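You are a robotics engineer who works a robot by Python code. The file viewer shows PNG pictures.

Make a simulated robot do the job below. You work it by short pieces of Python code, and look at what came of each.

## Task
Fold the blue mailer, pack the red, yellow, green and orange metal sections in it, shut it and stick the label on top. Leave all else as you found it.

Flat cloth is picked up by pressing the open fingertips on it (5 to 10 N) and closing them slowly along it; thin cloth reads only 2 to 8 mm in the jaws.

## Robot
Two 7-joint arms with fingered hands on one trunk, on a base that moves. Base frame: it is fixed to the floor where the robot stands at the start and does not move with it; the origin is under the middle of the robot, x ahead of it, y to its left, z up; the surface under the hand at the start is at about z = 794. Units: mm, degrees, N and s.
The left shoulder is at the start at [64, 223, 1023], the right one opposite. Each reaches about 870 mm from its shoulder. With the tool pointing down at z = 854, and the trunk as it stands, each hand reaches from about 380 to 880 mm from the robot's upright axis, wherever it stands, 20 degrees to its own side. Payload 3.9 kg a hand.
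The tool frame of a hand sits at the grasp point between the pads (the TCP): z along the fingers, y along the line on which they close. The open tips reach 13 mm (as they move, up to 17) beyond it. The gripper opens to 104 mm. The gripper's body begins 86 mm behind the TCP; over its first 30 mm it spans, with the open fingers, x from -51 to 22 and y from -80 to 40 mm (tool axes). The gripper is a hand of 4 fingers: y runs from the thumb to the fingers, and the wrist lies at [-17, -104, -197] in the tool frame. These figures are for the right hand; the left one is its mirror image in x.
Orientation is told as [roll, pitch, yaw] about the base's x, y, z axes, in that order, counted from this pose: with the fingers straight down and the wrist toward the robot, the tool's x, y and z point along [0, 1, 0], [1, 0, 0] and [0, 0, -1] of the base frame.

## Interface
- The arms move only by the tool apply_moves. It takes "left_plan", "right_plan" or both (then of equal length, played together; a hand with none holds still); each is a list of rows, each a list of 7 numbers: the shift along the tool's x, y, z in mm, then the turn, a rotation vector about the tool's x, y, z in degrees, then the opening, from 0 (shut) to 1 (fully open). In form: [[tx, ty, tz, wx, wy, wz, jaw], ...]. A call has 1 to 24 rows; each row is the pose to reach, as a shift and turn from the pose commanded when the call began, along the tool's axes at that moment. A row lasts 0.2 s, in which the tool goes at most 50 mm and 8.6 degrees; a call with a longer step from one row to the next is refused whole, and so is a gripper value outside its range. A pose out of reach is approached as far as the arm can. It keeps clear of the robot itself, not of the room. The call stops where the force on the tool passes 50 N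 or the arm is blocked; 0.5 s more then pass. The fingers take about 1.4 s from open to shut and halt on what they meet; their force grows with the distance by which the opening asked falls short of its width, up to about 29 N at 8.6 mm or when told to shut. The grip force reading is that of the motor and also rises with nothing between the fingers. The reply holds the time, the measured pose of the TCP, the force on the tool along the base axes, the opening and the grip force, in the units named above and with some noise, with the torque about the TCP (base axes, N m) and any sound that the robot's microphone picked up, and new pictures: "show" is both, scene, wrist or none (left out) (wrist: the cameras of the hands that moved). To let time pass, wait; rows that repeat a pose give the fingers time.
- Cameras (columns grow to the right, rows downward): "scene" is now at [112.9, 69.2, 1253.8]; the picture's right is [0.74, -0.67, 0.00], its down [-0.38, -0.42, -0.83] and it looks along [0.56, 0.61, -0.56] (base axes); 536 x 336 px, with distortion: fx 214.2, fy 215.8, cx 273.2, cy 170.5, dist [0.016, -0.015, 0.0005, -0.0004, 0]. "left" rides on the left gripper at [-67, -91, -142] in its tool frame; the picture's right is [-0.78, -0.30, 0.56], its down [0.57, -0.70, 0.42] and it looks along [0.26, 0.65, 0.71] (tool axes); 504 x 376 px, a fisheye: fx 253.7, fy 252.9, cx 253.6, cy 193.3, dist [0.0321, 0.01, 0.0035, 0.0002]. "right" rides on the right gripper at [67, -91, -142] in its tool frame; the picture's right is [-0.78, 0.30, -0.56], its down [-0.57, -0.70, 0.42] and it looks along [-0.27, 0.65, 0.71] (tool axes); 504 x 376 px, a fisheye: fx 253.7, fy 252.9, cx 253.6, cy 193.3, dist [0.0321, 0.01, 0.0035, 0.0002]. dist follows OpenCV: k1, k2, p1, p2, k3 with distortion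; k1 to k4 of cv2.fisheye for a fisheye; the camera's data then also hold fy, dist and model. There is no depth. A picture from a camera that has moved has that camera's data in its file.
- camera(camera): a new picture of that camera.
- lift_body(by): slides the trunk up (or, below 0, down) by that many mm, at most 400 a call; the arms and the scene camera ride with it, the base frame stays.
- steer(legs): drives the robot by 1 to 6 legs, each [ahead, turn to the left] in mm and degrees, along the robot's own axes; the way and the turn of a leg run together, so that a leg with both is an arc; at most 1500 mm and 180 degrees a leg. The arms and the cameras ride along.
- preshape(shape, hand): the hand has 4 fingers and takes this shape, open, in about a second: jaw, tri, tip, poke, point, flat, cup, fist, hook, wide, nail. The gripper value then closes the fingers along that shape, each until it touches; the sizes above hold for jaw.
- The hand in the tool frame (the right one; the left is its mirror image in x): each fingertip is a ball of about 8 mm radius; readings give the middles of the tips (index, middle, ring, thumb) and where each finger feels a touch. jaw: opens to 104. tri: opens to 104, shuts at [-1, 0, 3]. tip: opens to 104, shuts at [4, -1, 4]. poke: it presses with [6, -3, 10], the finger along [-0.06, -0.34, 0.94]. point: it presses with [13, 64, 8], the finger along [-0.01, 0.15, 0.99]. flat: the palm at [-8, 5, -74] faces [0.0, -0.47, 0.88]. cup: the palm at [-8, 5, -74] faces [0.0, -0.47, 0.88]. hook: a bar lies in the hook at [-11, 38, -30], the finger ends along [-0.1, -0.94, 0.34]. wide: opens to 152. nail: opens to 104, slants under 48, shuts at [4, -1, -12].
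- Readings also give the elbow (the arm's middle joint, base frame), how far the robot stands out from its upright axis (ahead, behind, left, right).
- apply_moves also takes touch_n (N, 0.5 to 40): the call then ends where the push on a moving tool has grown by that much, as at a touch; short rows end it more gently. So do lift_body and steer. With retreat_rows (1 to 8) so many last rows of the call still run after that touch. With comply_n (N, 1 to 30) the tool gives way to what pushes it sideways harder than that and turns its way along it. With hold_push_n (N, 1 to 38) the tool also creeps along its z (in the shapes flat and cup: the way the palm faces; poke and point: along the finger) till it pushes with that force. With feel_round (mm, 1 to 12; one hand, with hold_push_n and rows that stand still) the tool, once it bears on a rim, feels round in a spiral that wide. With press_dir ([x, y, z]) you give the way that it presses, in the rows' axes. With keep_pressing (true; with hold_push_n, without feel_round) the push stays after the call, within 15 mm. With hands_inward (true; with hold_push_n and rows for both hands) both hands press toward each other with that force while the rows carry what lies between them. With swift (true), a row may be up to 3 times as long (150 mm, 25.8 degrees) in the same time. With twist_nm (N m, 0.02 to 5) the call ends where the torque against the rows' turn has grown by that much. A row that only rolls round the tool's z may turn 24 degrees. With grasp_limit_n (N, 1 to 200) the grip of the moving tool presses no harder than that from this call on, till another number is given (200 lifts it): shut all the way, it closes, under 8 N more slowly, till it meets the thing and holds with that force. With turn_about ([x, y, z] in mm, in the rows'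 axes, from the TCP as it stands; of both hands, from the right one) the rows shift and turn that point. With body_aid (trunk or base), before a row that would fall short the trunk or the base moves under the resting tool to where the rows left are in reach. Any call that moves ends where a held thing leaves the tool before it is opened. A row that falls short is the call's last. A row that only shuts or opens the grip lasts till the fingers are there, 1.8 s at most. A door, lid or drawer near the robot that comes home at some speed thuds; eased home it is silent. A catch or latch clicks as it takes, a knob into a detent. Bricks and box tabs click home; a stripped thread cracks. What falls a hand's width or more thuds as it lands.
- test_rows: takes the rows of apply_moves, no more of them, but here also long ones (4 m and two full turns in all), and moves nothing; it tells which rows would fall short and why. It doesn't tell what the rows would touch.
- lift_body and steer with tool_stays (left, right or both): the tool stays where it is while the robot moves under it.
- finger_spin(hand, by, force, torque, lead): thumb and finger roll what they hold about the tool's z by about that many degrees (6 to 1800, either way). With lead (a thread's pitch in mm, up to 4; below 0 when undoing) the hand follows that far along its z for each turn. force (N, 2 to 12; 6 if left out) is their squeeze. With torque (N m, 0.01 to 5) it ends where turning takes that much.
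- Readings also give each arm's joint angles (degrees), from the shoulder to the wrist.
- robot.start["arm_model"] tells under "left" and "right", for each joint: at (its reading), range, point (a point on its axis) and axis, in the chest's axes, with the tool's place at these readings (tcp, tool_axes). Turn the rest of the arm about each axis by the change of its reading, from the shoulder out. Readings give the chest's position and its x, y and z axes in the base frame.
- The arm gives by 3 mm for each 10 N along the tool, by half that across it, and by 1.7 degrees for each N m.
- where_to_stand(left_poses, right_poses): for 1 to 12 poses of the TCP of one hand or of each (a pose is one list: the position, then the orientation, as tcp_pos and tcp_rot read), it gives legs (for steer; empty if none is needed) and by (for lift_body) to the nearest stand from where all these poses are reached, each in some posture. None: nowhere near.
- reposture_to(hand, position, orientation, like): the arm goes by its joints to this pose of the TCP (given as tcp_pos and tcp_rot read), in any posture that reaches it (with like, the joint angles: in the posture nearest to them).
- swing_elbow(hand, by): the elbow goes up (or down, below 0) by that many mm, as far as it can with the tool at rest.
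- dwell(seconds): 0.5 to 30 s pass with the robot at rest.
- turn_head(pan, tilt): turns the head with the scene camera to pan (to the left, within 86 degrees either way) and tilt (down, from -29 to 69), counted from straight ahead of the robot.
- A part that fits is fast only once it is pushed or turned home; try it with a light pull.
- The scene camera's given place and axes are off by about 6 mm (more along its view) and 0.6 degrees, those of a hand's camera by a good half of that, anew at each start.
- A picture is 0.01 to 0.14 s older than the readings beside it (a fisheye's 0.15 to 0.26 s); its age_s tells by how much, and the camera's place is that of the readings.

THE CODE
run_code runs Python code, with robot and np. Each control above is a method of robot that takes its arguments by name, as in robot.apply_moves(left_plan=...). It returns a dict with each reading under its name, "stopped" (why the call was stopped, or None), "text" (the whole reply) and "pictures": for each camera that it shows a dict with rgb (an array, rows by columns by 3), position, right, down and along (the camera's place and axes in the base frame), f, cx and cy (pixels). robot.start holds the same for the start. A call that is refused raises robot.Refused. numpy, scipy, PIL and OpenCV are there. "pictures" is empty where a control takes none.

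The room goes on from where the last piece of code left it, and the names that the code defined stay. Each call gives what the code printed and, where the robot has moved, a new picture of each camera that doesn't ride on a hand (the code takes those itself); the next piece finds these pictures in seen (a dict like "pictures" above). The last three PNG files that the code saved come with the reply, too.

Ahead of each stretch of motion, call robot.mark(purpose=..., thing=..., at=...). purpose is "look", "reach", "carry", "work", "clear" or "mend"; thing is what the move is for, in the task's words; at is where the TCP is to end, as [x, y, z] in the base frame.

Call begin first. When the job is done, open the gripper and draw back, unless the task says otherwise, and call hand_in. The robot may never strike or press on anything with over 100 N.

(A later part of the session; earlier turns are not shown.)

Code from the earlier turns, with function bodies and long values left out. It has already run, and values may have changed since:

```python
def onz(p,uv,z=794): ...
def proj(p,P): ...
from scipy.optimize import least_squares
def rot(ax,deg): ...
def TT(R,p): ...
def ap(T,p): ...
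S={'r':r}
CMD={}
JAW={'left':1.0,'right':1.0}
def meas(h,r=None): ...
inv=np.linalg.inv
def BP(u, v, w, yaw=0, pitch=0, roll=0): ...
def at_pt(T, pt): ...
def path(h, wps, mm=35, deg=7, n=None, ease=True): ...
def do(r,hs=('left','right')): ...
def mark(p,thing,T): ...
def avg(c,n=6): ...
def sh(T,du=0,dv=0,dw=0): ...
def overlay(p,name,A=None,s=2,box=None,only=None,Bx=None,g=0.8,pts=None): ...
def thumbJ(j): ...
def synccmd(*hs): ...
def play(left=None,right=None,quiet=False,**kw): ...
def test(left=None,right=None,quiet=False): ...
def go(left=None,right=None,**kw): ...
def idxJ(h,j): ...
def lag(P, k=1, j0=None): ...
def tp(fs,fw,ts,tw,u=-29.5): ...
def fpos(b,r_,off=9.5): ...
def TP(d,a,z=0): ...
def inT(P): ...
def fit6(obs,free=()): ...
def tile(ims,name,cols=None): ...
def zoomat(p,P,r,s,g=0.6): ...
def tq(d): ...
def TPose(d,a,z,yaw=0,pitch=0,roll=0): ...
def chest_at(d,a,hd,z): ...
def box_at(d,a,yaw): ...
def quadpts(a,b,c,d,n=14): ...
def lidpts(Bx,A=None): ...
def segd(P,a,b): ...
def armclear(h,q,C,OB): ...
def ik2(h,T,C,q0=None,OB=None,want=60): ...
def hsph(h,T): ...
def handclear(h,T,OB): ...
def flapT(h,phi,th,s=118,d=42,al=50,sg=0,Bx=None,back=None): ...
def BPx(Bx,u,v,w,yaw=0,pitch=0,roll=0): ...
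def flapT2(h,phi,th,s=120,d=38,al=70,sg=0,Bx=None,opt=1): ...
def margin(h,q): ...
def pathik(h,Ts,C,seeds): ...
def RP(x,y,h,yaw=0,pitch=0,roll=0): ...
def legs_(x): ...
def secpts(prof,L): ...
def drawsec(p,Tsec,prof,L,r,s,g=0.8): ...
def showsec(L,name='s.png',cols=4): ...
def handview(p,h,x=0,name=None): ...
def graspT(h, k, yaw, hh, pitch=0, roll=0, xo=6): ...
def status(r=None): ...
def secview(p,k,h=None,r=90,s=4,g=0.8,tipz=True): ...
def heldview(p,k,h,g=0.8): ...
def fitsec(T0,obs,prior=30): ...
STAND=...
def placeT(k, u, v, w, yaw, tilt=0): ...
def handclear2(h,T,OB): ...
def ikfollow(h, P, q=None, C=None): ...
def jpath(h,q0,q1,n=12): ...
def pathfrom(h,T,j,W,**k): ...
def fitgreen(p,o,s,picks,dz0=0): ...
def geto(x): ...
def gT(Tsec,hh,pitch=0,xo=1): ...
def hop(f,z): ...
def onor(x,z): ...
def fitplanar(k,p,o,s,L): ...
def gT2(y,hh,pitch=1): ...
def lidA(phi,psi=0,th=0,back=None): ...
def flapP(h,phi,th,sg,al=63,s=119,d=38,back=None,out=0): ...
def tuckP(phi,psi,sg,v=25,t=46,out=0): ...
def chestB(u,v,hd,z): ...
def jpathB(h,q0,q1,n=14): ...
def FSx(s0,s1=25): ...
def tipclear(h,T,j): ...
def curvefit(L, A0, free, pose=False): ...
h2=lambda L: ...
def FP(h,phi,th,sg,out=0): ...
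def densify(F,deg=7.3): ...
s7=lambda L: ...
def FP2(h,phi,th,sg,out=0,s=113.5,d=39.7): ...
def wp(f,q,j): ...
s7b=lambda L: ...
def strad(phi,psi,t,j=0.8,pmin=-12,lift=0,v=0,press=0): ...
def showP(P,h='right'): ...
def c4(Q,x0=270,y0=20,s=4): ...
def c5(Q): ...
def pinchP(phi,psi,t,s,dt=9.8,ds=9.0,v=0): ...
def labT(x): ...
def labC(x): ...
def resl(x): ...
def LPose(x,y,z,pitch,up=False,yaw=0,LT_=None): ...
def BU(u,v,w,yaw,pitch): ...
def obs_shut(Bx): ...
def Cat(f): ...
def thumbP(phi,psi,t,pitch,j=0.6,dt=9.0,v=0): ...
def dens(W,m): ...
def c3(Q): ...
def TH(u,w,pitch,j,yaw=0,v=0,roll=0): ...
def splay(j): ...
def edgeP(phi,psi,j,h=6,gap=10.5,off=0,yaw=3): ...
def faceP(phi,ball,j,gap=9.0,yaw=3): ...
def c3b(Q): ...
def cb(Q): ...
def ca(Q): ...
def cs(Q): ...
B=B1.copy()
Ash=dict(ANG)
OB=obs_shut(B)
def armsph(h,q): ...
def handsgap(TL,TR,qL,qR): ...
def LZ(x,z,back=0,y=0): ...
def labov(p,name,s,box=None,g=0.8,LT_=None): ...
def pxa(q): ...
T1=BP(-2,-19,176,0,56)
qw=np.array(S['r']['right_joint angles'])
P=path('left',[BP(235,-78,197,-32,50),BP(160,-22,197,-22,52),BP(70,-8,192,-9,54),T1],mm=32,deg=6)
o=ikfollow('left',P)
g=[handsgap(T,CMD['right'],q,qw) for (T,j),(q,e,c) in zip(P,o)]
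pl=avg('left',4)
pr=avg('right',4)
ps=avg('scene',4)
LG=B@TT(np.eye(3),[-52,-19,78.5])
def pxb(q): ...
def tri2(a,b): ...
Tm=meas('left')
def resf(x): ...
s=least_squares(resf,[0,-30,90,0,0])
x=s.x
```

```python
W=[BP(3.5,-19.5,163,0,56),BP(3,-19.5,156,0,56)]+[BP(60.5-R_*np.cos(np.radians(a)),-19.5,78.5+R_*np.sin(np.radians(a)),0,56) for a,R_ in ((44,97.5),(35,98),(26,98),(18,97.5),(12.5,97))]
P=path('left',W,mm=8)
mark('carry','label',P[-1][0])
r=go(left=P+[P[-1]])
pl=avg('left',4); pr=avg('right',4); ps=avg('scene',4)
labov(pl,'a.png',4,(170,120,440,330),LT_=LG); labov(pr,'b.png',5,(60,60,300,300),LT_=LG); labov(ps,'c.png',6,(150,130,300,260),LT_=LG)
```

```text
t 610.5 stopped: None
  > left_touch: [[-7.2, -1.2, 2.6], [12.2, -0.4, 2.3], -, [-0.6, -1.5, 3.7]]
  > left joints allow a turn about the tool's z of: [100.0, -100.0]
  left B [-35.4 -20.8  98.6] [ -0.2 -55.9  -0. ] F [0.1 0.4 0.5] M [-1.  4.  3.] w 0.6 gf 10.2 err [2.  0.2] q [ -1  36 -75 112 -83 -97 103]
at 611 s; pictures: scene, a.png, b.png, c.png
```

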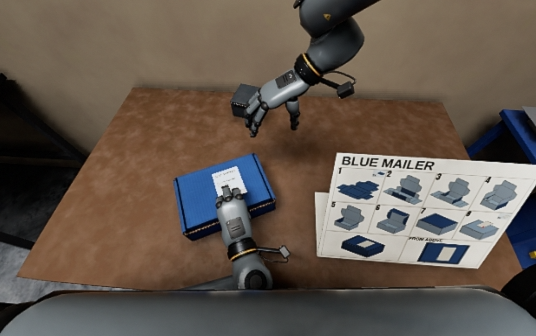

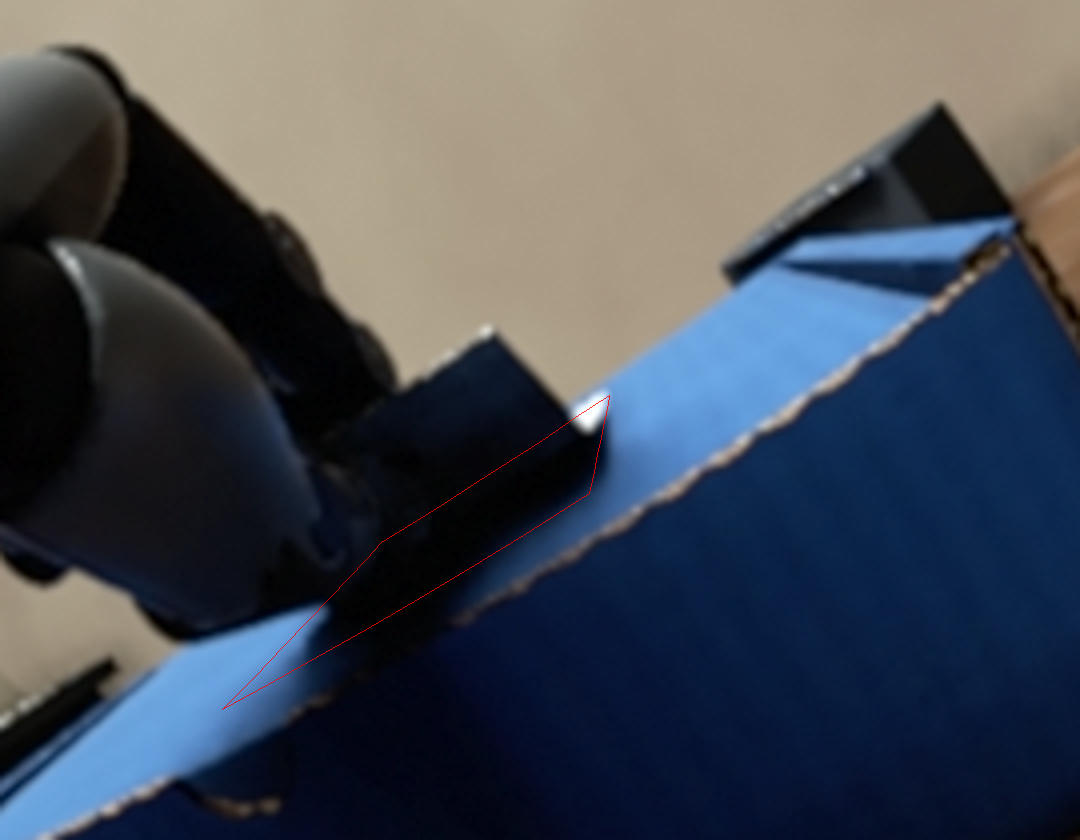

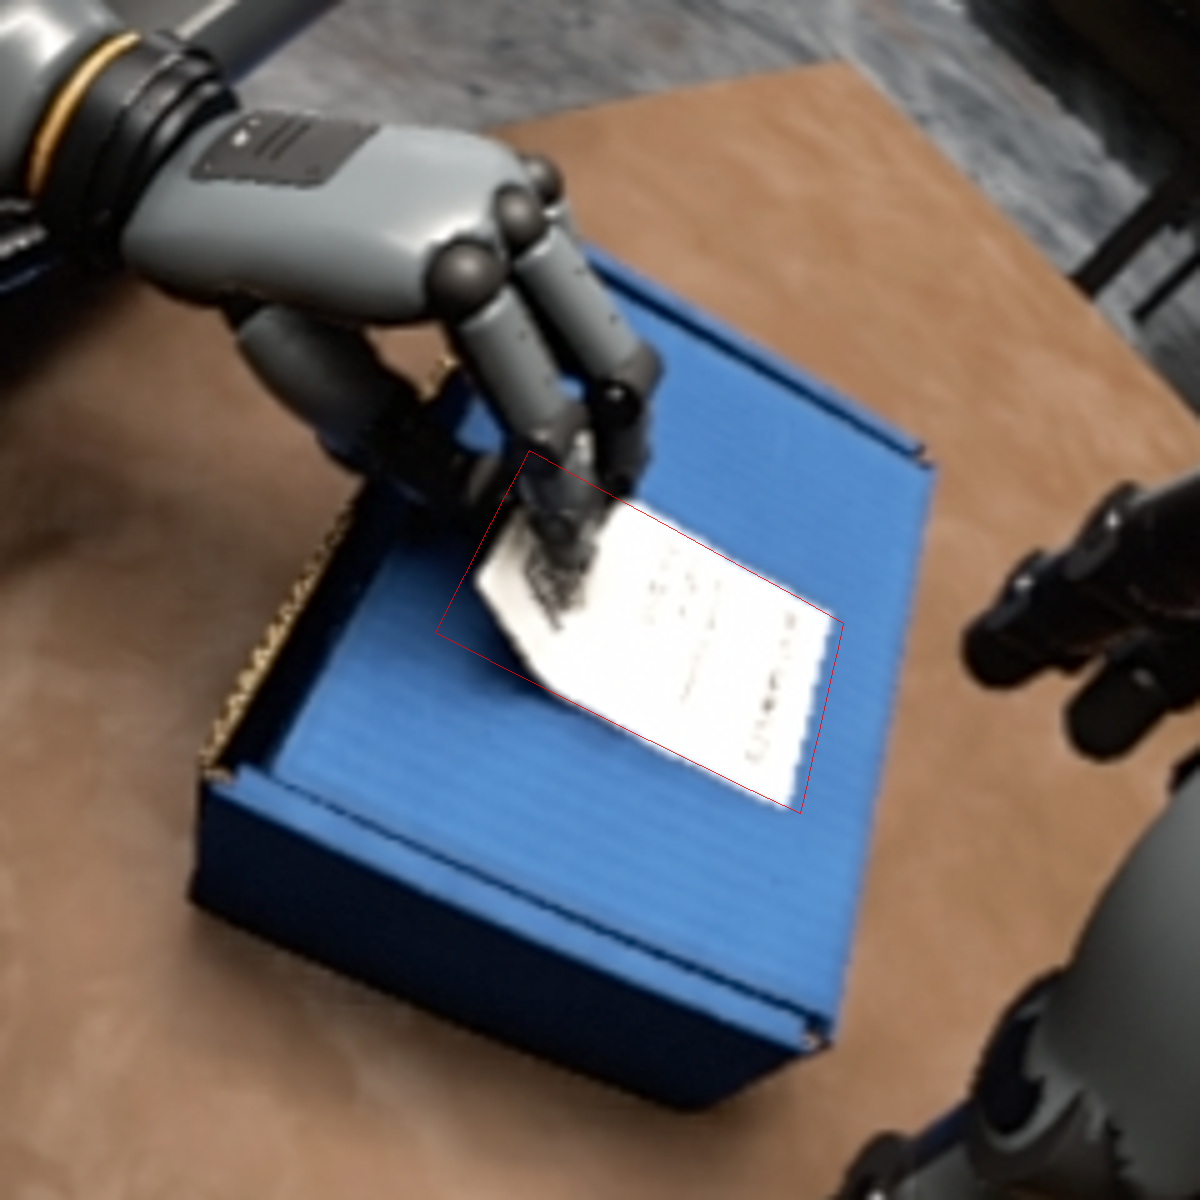

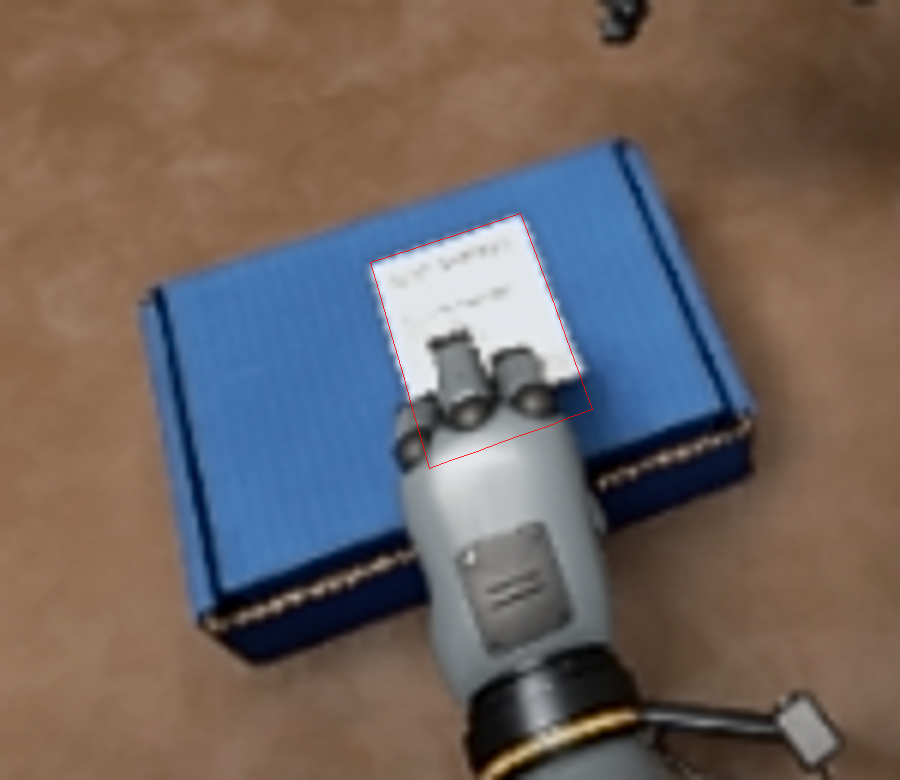

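```python
Tp=BP(37,-19,96,88,1.5)
P=path('right',[(BP(42,-60,160,86,3),.55),(BP(38,-21,118,88,1.5),.4),(Tp,.4)],mm=28)
o=ikfollow('right',P); ql=np.array(S['r']['left_joint angles']); g=[handsgap(CMD['left'],T,ql,q) for (T,j),(q,e,c) in zip(P,o)]; print(g,o[-1])
assert min(g)>15
mark('reach','label',Tp)
go(right=P)
mark('work','label',sh(Tp,0,0,-7))
r=play(right=[(CMD['right'],.4)]*8,hold_push_n=8,keep_pressing=True)
pl=avg('left',3); pr=avg('right',3); ps=avg('scene',3)
print(ap(inv(B)@meas('right'),np.array(r['right_fingertips'])).round(1))
labov(pl,'a.png',4,(170,120,440,330),LT_=LG); labov(pr,'b.png',3,(60,60,400,376),LT_=LG)
```

```text
[117, 98, 80, 66, 55, 46, 40, 39, 34] (array([ 123. ,    8.1, -133. ,   81.7, -146.5,  -34.8, -106.6]), np.float64(0.00018776958261498752), np.float64(116.99266634808464))
t 612.8 stopped: None
  > left_touch: [[-6.7, -0.7, 2.2], [11.9, -1.4, 1.1], -, [0.2, -1.2, 3.4]]
  > right joints allow a turn about the tool's z of: [360.0, -30.0]
  right B [ 36.5 -19.1  94.6] [ 0.1 -1.6 88. ] F [-0.1 -0.1  0. ] M [-2.  1.  0.] w 41.8 gf 0.0 err [1.5 0.1] q [ 122   10 -131   82 -152  -33 -104]
t 614.6 stopped: None
  > left_mean force: [0.14, -0.17, -0.05]
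  > left_touch: [[-6.7, -0.7, 3.3], [11.8, -1.3, 2.8], -, [-0.4, -1.2, 2.8]]
  > right_mean force: [-0.18, 0.08, 6.5]
  > right_still pressing with: 8
  > right_touch: [-, -, -, [4.2, -33.3, 13.2]]
  > right joints allow a turn about the tool's z of: [360.0, -30.0]
  right B [ 37.3 -18.4  93.6] [-0.  -1.3 88. ] F [-1.3  0.4  8.4] M [-30.   4.  -6.] w 41.8 gf 0.0 err [4.  0.2] q [ 121    9 -131   82 -152  -33 -103]
[[ 29.1  11.   90.7]
 [ 48.5   8.9  90. ]
 [ 70.6   9.   93.5]
 [ 36.1 -47.2  89.4]]
at 615 s; pictures: scene, a.png, b.png
```

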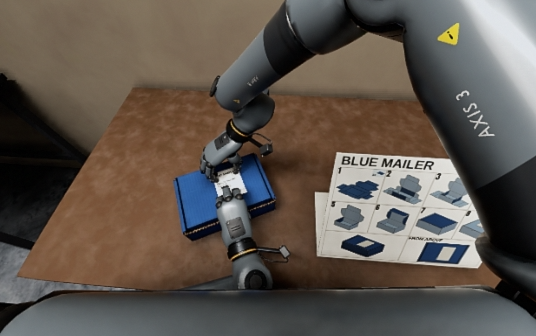

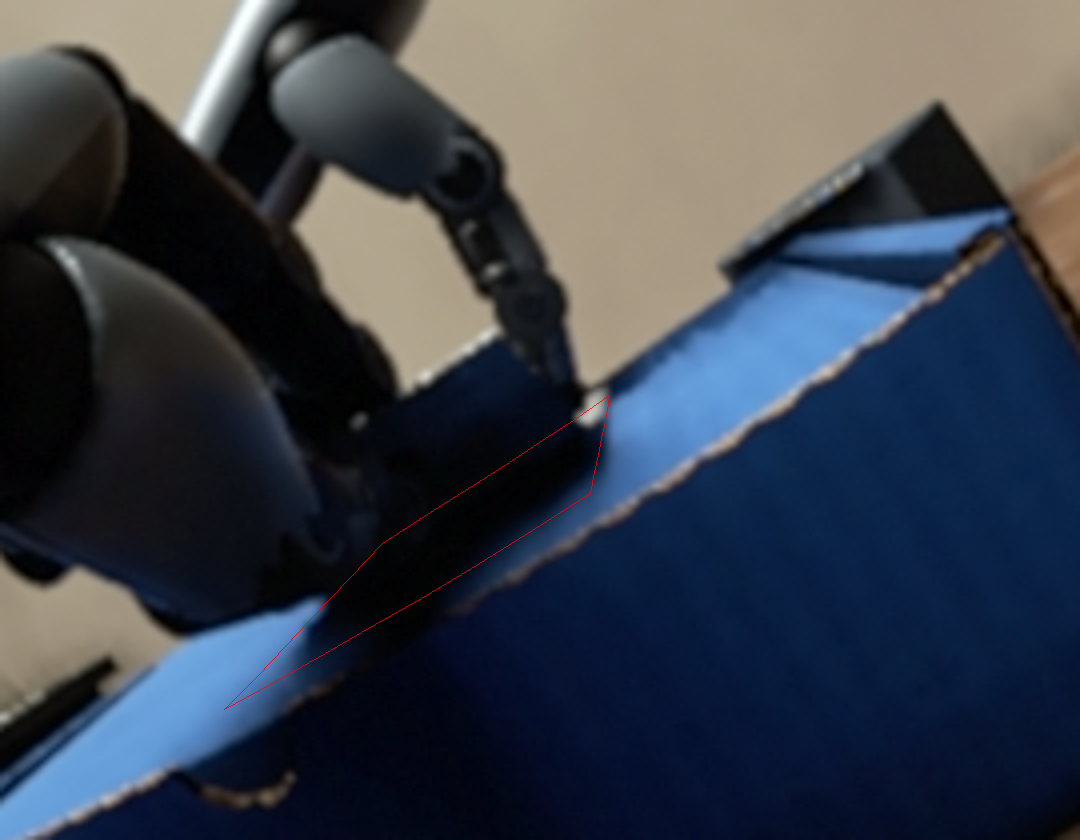

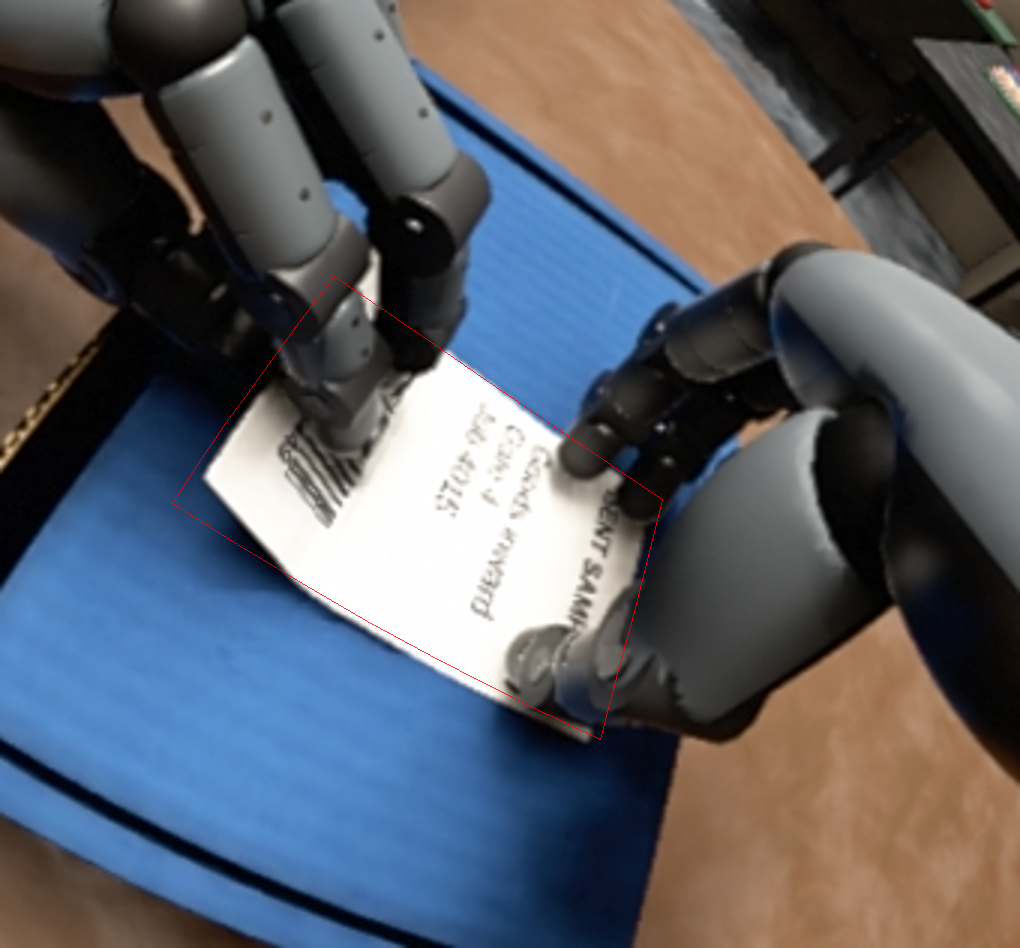

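```python
Th=BP(-62,90,70,0,36)
P=path('left',[(BP(-38,-19.5,106,0,56),.15),(BP(-52,-19.5,112,0,56),.27),(BP(-82,-15,114,0,54),.32)],mm=10,ease=False)
P2=pathfrom('left',P[-1][0],P[-1][1],[(BP(-88,45,108,0,44),.52),(BP(-66,86,84,0,37),.7),(Th,.7)],mm=24,deg=6)
for T,j in P+P2: print(ap(inv(B)@T,[thumbJ(j),idxJ('left',j)]).round().tolist(),handclear2('left',T,OB)[0])
mark('clear','label',P[-1][0])
go(left=P,grasp_limit_n=15)
pr=avg('right',2); labov(pr,'a.png',3,(60,60,400,376),LT_=LG)
print(test(left=P2))
```

```text
[[-44.0, -19.0, 91.0], [-26.0, -27.0, 116.0]] 6
[[-54.0, -19.0, 91.0], [-32.0, -28.0, 123.0]] 14
[[-65.0, -19.0, 92.0], [-39.0, -27.0, 128.0]] 23
[[-75.0, -18.0, 92.0], [-48.0, -26.0, 129.0]] 31
[[-85.0, -16.0, 92.0], [-56.0, -25.0, 130.0]] 40
[[-94.0, -15.0, 92.0], [-65.0, -24.0, 131.0]] 49
[[-98.0, -1.0, 89.0], [-64.0, -10.0, 131.0]] 51
[[-105.0, 24.0, 85.0], [-62.0, 14.0, 130.0]] 55
[[-111.0, 48.0, 79.0], [-58.0, 38.0, 128.0]] 56
[[-105.0, 67.0, 66.0], [-43.0, 57.0, 118.0]] 43
[[-100.0, 86.0, 54.0], [-28.0, 76.0, 106.0]] 30
[[-97.0, 90.0, 42.0], [-24.0, 80.0, 93.0]] 25
t 616.3 stopped: None
  > left_touch: [-, -, -, [0.0, -25.6, 0.0]]
  > right_still pressing with: 8
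  > right_touch: [-, -, -, [3.5, -36.3, 12.6]]
  > left joints allow a turn about the tool's z of: [70.0, -90.0]
  left B [-83.6 -14.8 115. ] [  0.2 -54.   -0.5] F [-0.2  1.1  0.3] M [ 1. -0.  2.] w 41.2 gf 0.1 err [1.9 0.4] q [ -8  34 -77 116 -90 -98  99]
test 6 ['every row is in reach']
True
at 617 s; pictures: scene, a.png
```

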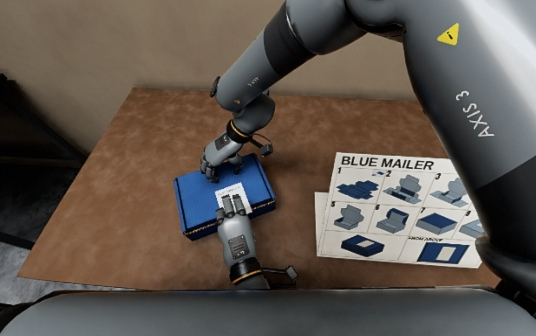

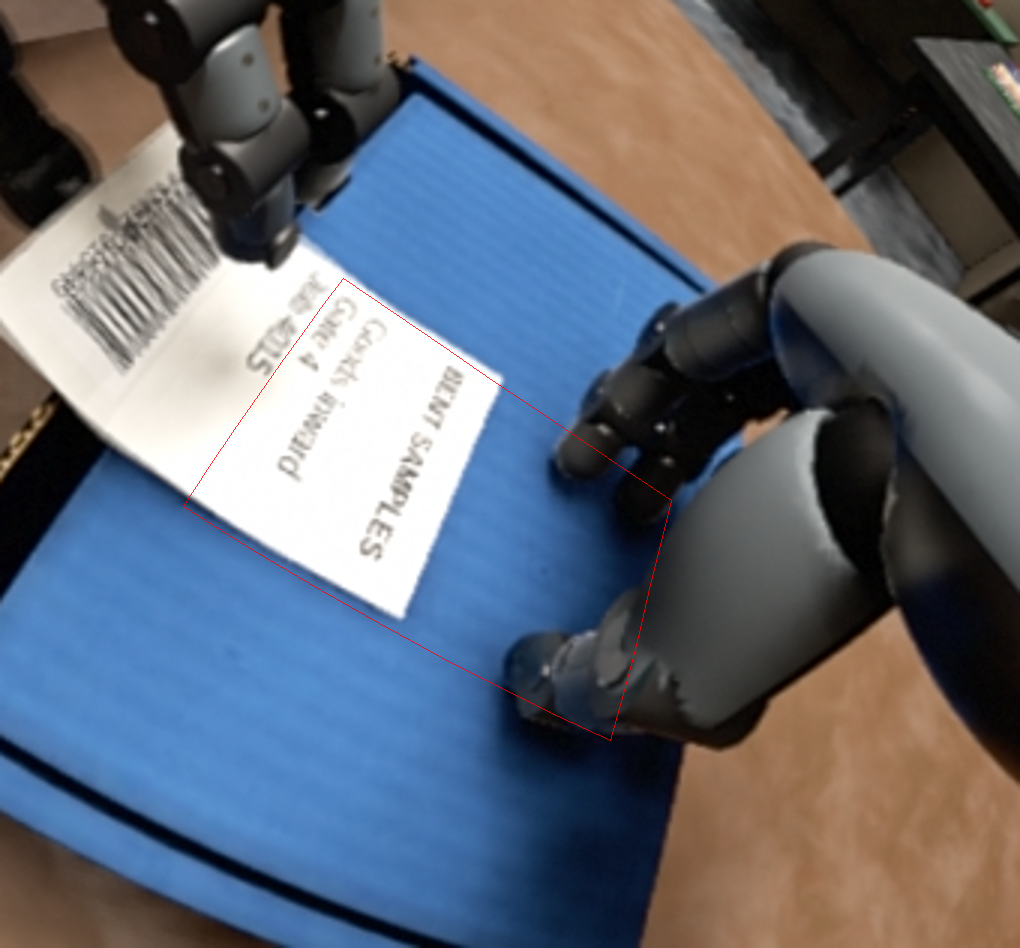

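```python
Tr=BP(30,-185,128,88,16)
PR=path('right',[(BP(37,-30,112,88,2),.5),(BP(34,-110,130,88,10),.8),(Tr,1.0)],mm=30)
oR=ikfollow('right',PR); print([(q.round().tolist(),round(c)) for q,e,c in oR[::2]],handclear2('right',Tr,np.array(STAND)))
Tpress=at_pt(BP(22,-19,86,88,16),[-11,105,-19]); print((inv(B)@Tpress)[:3,3].round(),ikfollow('right',[(Tpress,1)],oR[-1][0]),handclear2('right',Tpress,np.array(STAND)),handclear2('right',sh(Tpress,-50,-25,0),np.array(STAND)))
print(ap(inv(B),onz(pr,np.array([[60+503/3-.5,60+378/3-.5],[60+404/3-.5,60+618/3-.5]]),B[2,3]+78)).round(1))
print(test(right=PR))
pl=avg('left',3); labov(pl,'a.png',4,(170,120,440,330),0.6,LT_=LG)
```

```text
[([123.0, 11.0, -131.0, 83.0, -150.0, -35.0, -105.0], 125), ([120.0, 21.0, -134.0, 86.0, -149.0, -40.0, -113.0], 101), ([116.0, 30.0, -136.0, 86.0, -150.0, -48.0, -119.0], 94), ([112.0, 35.0, -137.0, 83.0, -152.0, -55.0, -123.0], 102)] (52, np.int64(3), 'stand')
[   8. -114.   39.] [(array([ 102.2,   26.4, -132.7,   81.6, -149. ,  -43.1, -128.4]), np.float64(0.0004092099205805308), np.float64(34.10678451136357))] (42, np.int64(3), 'stand') (8, np.int64(3), 'stand')
[[ -0.6  22.2  78. ]
 [  1.6 -52.8  78. ]]
test 7 ['every row is in reach']
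True
at 617 s; pictures: scene, a.png
```

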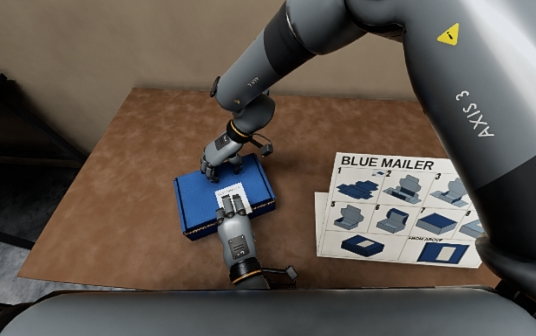

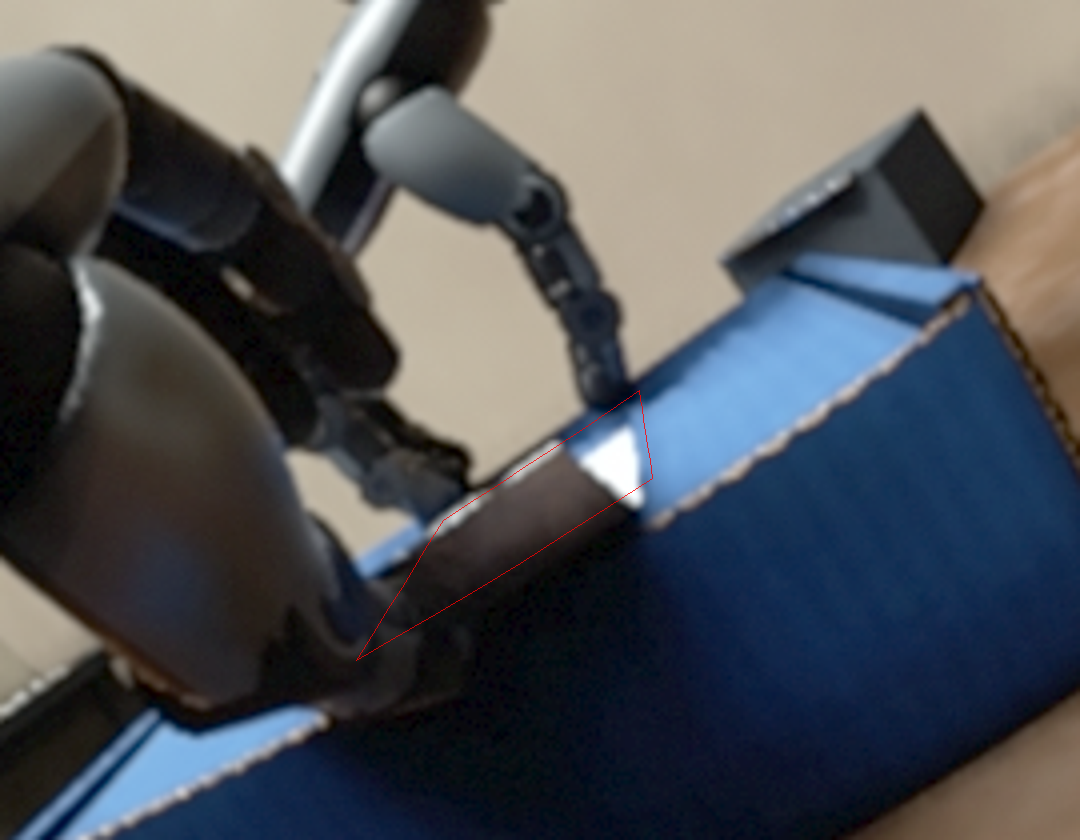

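```python
qR=np.array(S['r']['right_joint angles']); Tl=BP(-34,-19.5,99,0,56); ql=np.array([-1,36,-75,112,-83,-97,103.])
for yaw,pit in ((88,0),(88,8),(100,0),(100,8),(110,0),(110,8)):
    out=[]
    for (u,v,w) in ((24,-19,86),(24,-48,86),(24,-85,120)):
        T=at_pt(BP(u,v,w,yaw,pit),[-11,105,-19]); q,e,c=ikfollow('right',[(T,1)],qR)[0]; out.append((round(c),handclear2('right',T,np.array(STAND))[0],round(margin('right',q)),handsgap(Tl,T,ql,q)))
    print(yaw,pit,out,q.round())
```

```text
88 0 [(61, 40, 10, 43), (60, 32, 8, 63), (76, 22, 5, 87)] [ 120.   28. -142.   91. -155.  -41. -117.]
88 8 [(44, 46, 11, 50), (50, 47, 10, 70), (75, 42, 9, 91)] [ 113.   32. -138.   88. -155.  -45. -122.]
100 0 [(88, 72, 5, 52), (86, 69, 4, 70), (108, 64, 3, 92)] [ 117.   24. -141.   81. -161.  -52. -120.]
100 8 [(71, 85, 5, 58), (74, 87, 4, 77), (99, 82, 4, 97)] [ 110.   26. -138.   76. -160.  -57. -123.]
110 0 [(103, 103, 1, 58), (101, 101, 1, 75), (122, 99, 1, 96)] [ 115.   18. -141.   71. -163.  -61. -124.]
110 8 [(83, 119, 1, 64), (84, 121, 1, 82), (108, 116, 1, 101)] [ 107.   20. -138.   64. -163.  -67. -126.]
at 617 s; pictures: none, as the robot has not moved
```

```python
Tr=at_pt(BP(24,-88,150,95,8),[-11,105,-19]); print((inv(B)@Tr)[:3,3].round())
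WR=[(BP(37,-28,114,88,2),.5),(BP(32,-110,128,91,5),.8),(Tr,1.0)]
WL=[(BP(-83,-16,119,0,55),.14),(BP(-83,-17,126,0,56),0.0),(BP(-72,-18,148,0,56),0.0)]
PR=path('right',WR,n=8); PL=path('left',WL,n=8,ease=False)
oR=ikfollow('right',PR); print([(round(c),handclear2('right',T,np.array(STAND))[0]) for (T,j),(q,e,c) in zip(PR,oR)])
mark('mend','label',T1)
go(left=PL,right=PR,grasp_limit_n=10)
r=do(robot.preshape(shape='flat',hand='right')); JAW['right']=1.0; synccmd('right'); print(r['right_fingertips'])
r=go(left=path('left',[BP(-48,-19,171,0,56),BP(0,-19.5,174,0,56)],mm=14)+[(BP(0,-19.5,174,0,56),0.0)])
pl=avg('left',3); pr=avg('right',3)
print(ap(inv(B)@meas('right'),np.array(r['right_fingertips'])).round(1))
labov(pl,'a.png',4,(170,140,420,376),LT_=LG); labov(pr,'b.png',5,(60,0,300,240),LT_=LG)
```

```text
[  22. -190.  117.]
[(124, 122), (121, 103), (112, 78), (106, 57), (102, 42), (100, 38), (100, 48), (101, 55)]
t 619.0 stopped: None
  > left_touch: [-, -, -, [-0.6, -3.3, 4.7]]
  > left joints allow a turn about the tool's z of: [50.0, -90.0]
  > right joints allow a turn about the tool's z of: [360.0, -50.0]
  left B [-71.4 -16.8 147.9] [ -0.1 -55.8  -0.2] F [-0.3  0.   1.4] M [-2. -2.  2.] w 17.4 gf 5.3 err [1.3 0.4] q [ -7  34 -76 120 -90 -97  94]
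  right B [  20.5 -191.4  115.7] [ 0.  -8.4 94.9] F [ 0.5 -0.6  0.4] M [-1.  1. -1.] w 97.0 gf 0.0 err [2.2 0.4] q [ 114   33 -137   84 -160  -53 -120]
t 620.3 stopped: None
  > left_touch: [-, -, -, [-0.5, 0.6, 3.2]]
  left B [-71.6 -16.8 147.5] [ -0.  -55.9  -0.1] F [ 0.6 -0.2  0.4] M [-4. -2.  1.] w 4.9 gf 6.2 err [1.4 0.1] q [ -7  34 -76 120 -90 -97  95]
  right B [  20.6 -190.8  115.9] [ 0.1 -8.3 94.9] F [ 0.5 -0.9  0.5] M [ 1. -1. -1.] w 96.3 gf 0.2 err [1.7 0.3] q [ 114   32 -137   84 -160  -53 -120]
[[16.4, 91.8, -20.0], [-11.5, 101.3, -15.7], [-38.2, 96.3, -21.6], [50.5, 50.0, -44.8]]
t 622.4 stopped: None
  > left_touch: [[-7.9, 2.3, 2.8], [10.7, -0.4, 2.9], -, [0.2, 1.3, 1.5]]
  > left joints allow a turn about the tool's z of: [60.0, -90.0]
  left B [  0.3 -20.1 172.4] [ -0.  -55.9  -0.1] F [-0.1 -0.4 -0.1] M [ 1. -0. -1.] w 3.3 gf 10.8 err [1.8 0.1] q [ -1  37 -67 123 -80 -92  91]
[[  -3.  -102.4  153.7]
 [  22.9  -89.3  149.4]
 [  51.9  -95.7  153. ]
 [ -25.2 -146.2  170.6]]
at 622 s; pictures: scene, a.png, b.png
```

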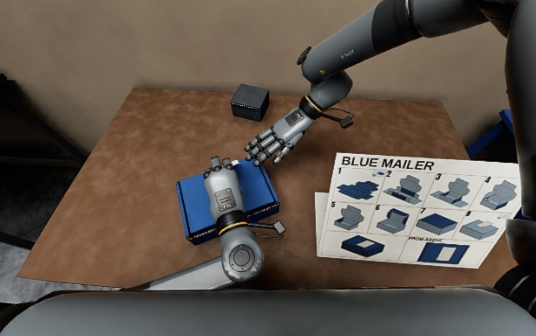

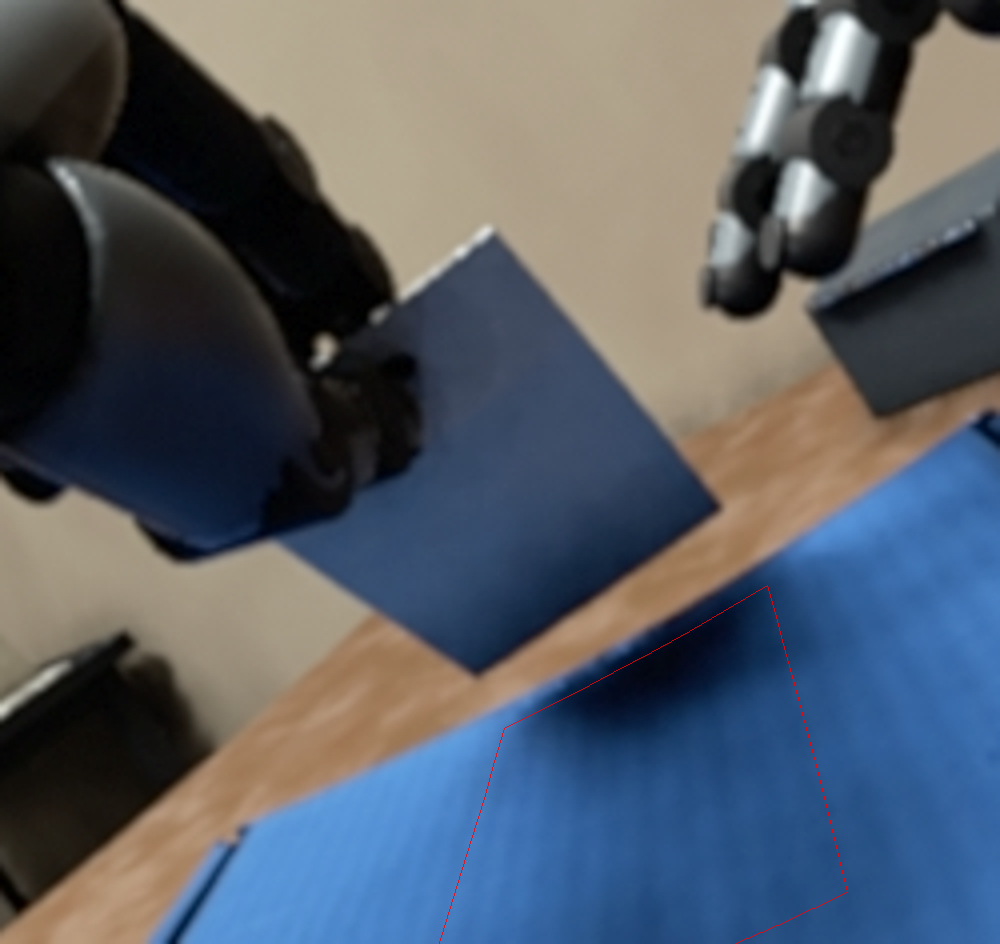

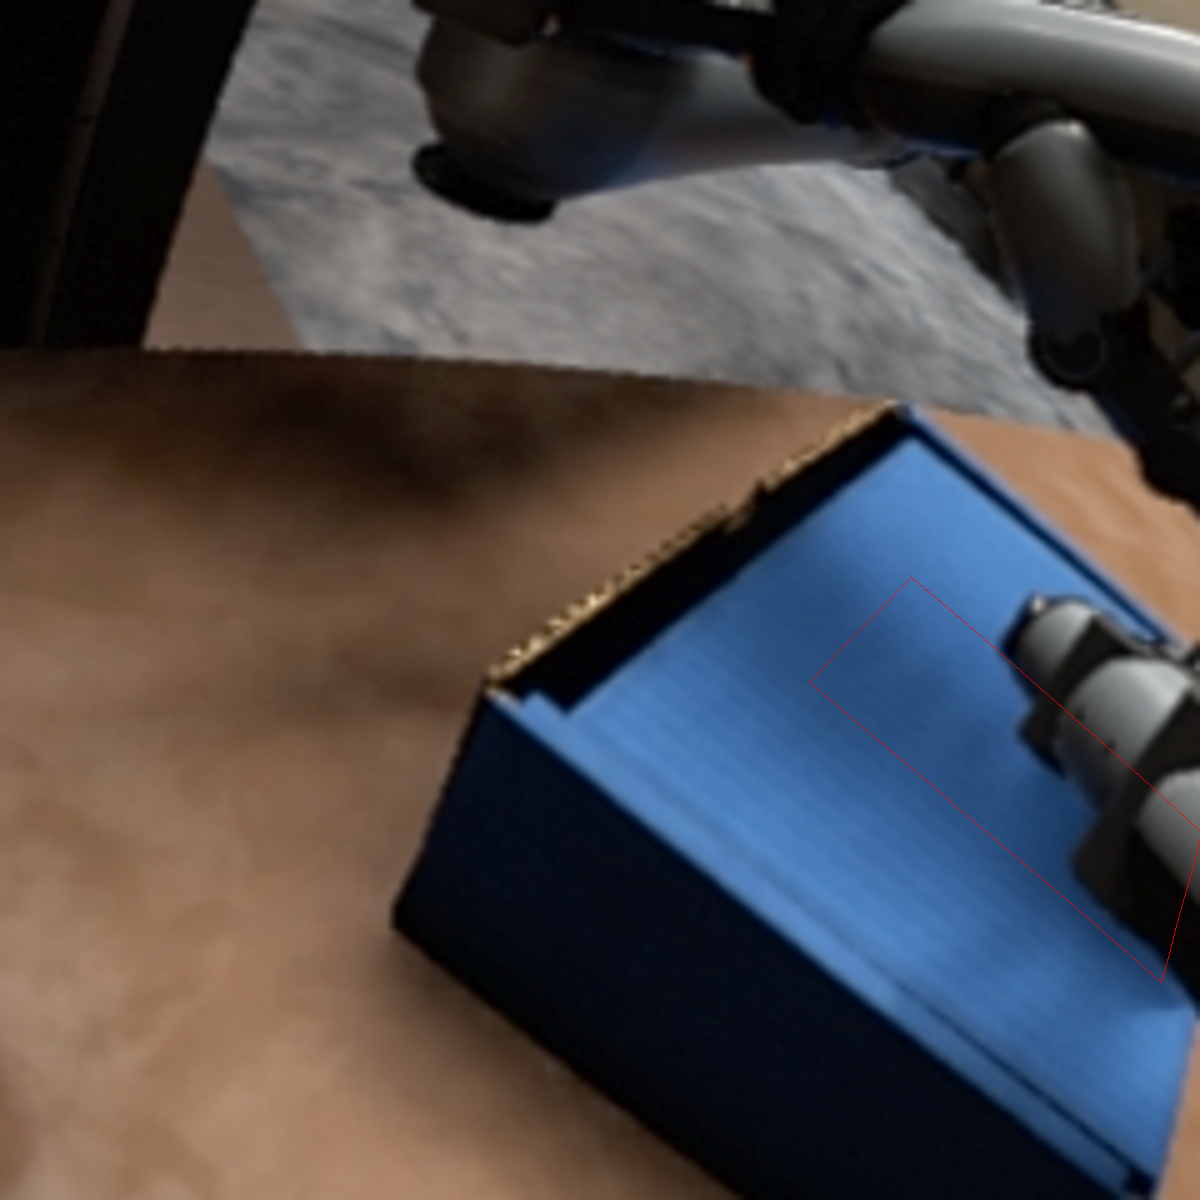

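```python
ps=avg('scene',4)
labov(ps,'c.png',6,(150,130,300,260),LT_=LG)
overlay(ps,'a.png',Ash,s=6,box=(150,130,300,260),only=('lid','front','sideL','sideR'))
overlay(pl,'b.png',Ash,s=2,only=('lid','front','sideL','sideR'))
Tm=meas('left')
def resf(x):
    a=np.array([x[0]-37.5,x[1],x[2]]); b=np.array([x[0]+37.5,x[1]+x[3],x[2]+x[4]])
    return np.r_[proj(pl,ap(Tm,a))[0]-pxa((721,508)),proj(pl,ap(Tm,b))[0]-pxa((476,677)),(np.hypot(x[1]+x[3]/2,x[2]+x[4]/2)-98.5)/1.5,x[3]/5,x[4]/5]
s=least_squares(resf,[0,-30,90,0,0]); x=s.x; print(x.round(1),s.fun.round(1),ap(inv(B)@Tm,[[x[0]-37.5,x[1],x[2]],[x[0]+37.5,x[1]+x[3],x[2]+x[4]]]).round(1))
```

```text
[  0.2 -23.   94.3  -5.9   1.4] [ 0.1  0.2 -0.1 -0.2 -0.  -1.2  0.3] [[ 65.4 -57.5 100.5]
 [ 63.4  17.5  94.7]]
at 622 s; pictures: c.png, a.png, b.png
```

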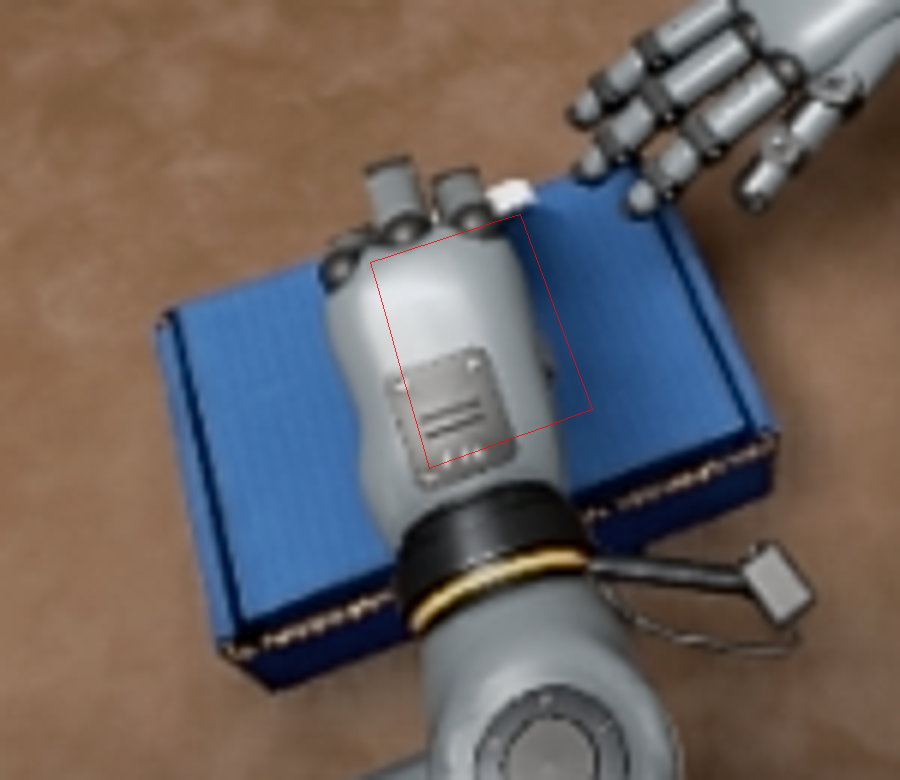

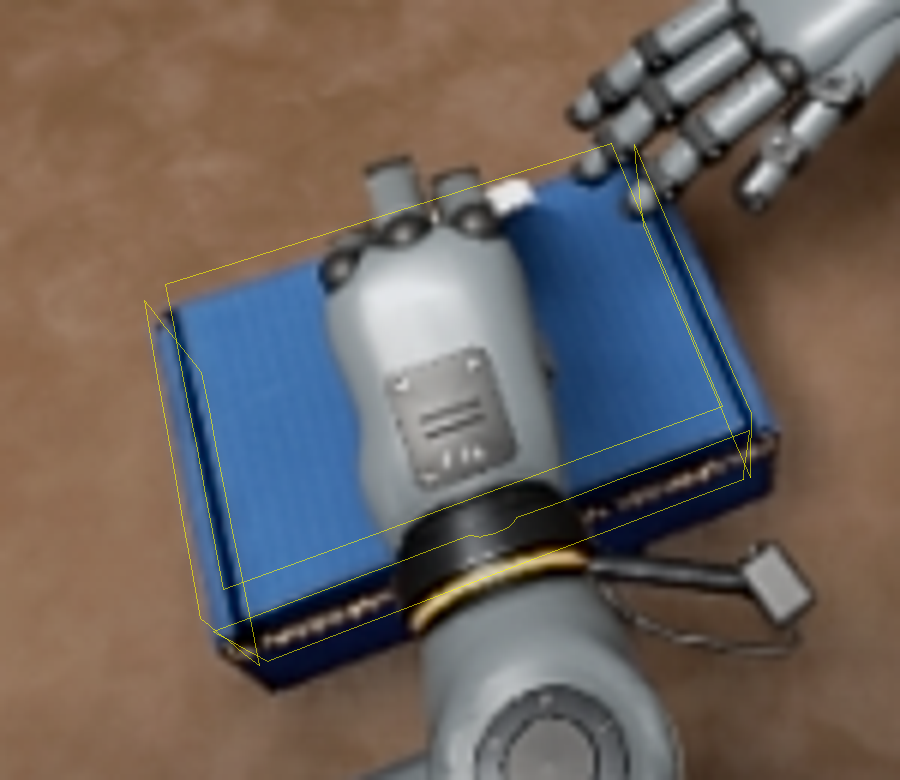

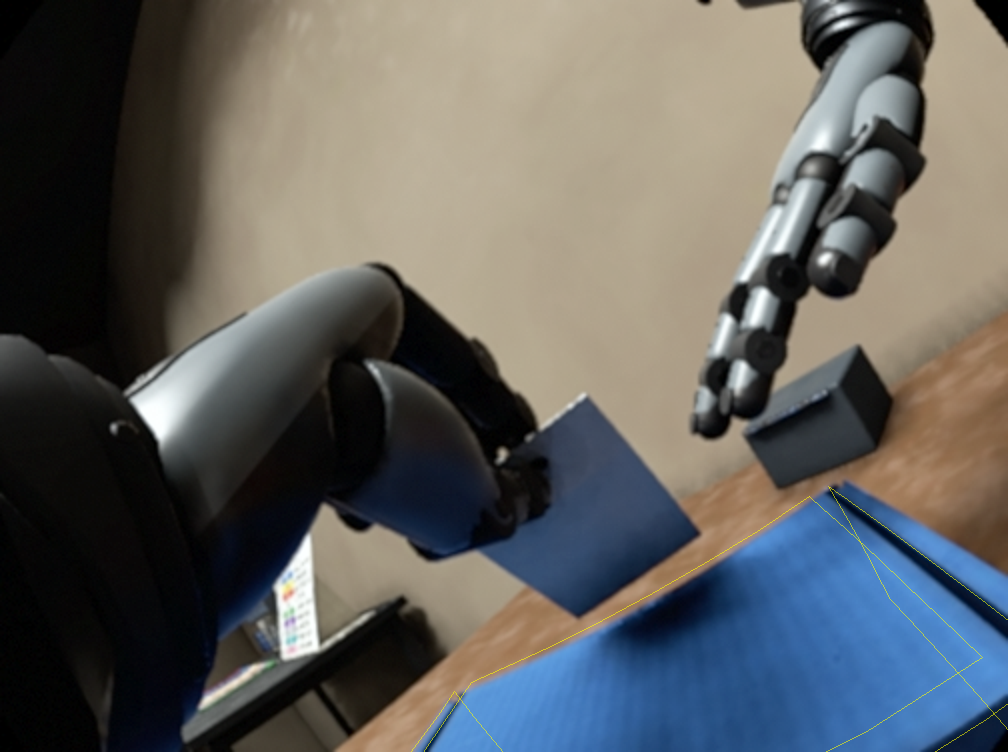

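```python
def sp(q,w): return ap(inv(B),onz(ps,np.array([[150+q[0]/6-.5,130+q[1]/6-.5]]),B[2,3]+w))[0]
a=np.array([sp((141,303),80),sp((199,617),80),sp((755,415),80),sp((255,665),0)])[:,:2]; b=np.array([sp((155,327),80),sp((216,642),80),sp((777,430),80),sp((273,690),0)])[:,:2]
print(a.round(1),(b-a).round(1))
s=least_squares(lambda x:((rot('z',x[2]+1e-9)[:2,:2]@a.T).T+x[:2]-b).ravel(),[0,0,0]); print(s.x.round(1),s.fun.round(1))
B=B@TT(rot('z',s.x[2]),[s.x[0],s.x[1],0]); OB=obs_shut(B); LG=B@TT(np.eye(3),[-52,-19,78.5])
W=[BP(-2,-19,163,0,56),BP(-3.5,-19,153,0,56)]+[BP(60.5-R_*np.cos(np.radians(a_)),-19,78.5+R_*np.sin(np.radians(a_)),0,56) for a_,R_ in ((42,97.5),(34,98),(26,98),(18,97.5),(11.5,97))]
P=path('left',W,mm=8)
mark('carry','label',P[-1][0])
r=go(left=P+[P[-1]])
pl=avg('left',3); ps=avg('scene',3)
labov(pl,'a.png',4,(170,120,440,330),LT_=LG); labov(ps,'c.png',6,(150,130,300,260),LT_=LG)
```

```text
[[  79.5  125. ]
 [ -80.6  123.9]
 [ -82.6 -124.8]
 [ -79.5  125.9]] [[-15.5  -4.2]
 [-12.9  -4.8]
 [-10.5  -6.5]
 [-14.4  -5.6]]
[-12.5  -4.7   0.8] [ 1.4  0.6 -1.2 -1.  -0.3  0.6  0.2 -0.2]
t 625.5 stopped: None
  > left_touch: [[-7.9, 2.1, 2.4], [10.7, -0.3, 1.6], -, [1.1, 1.0, 1.9]]
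  > left joints allow a turn about the tool's z of: [100.0, -100.0]
  left B [-34.2 -18.9  97.8] [  0.  -55.9  -0.1] F [-0.3  0.2 -0.3] M [-1.  1. -1.] w 3.3 gf 10.0 err [0.4 0.1] q [ -5  32 -72 110 -88 -95 102]
at 626 s; pictures: scene, a.png, c.png
```

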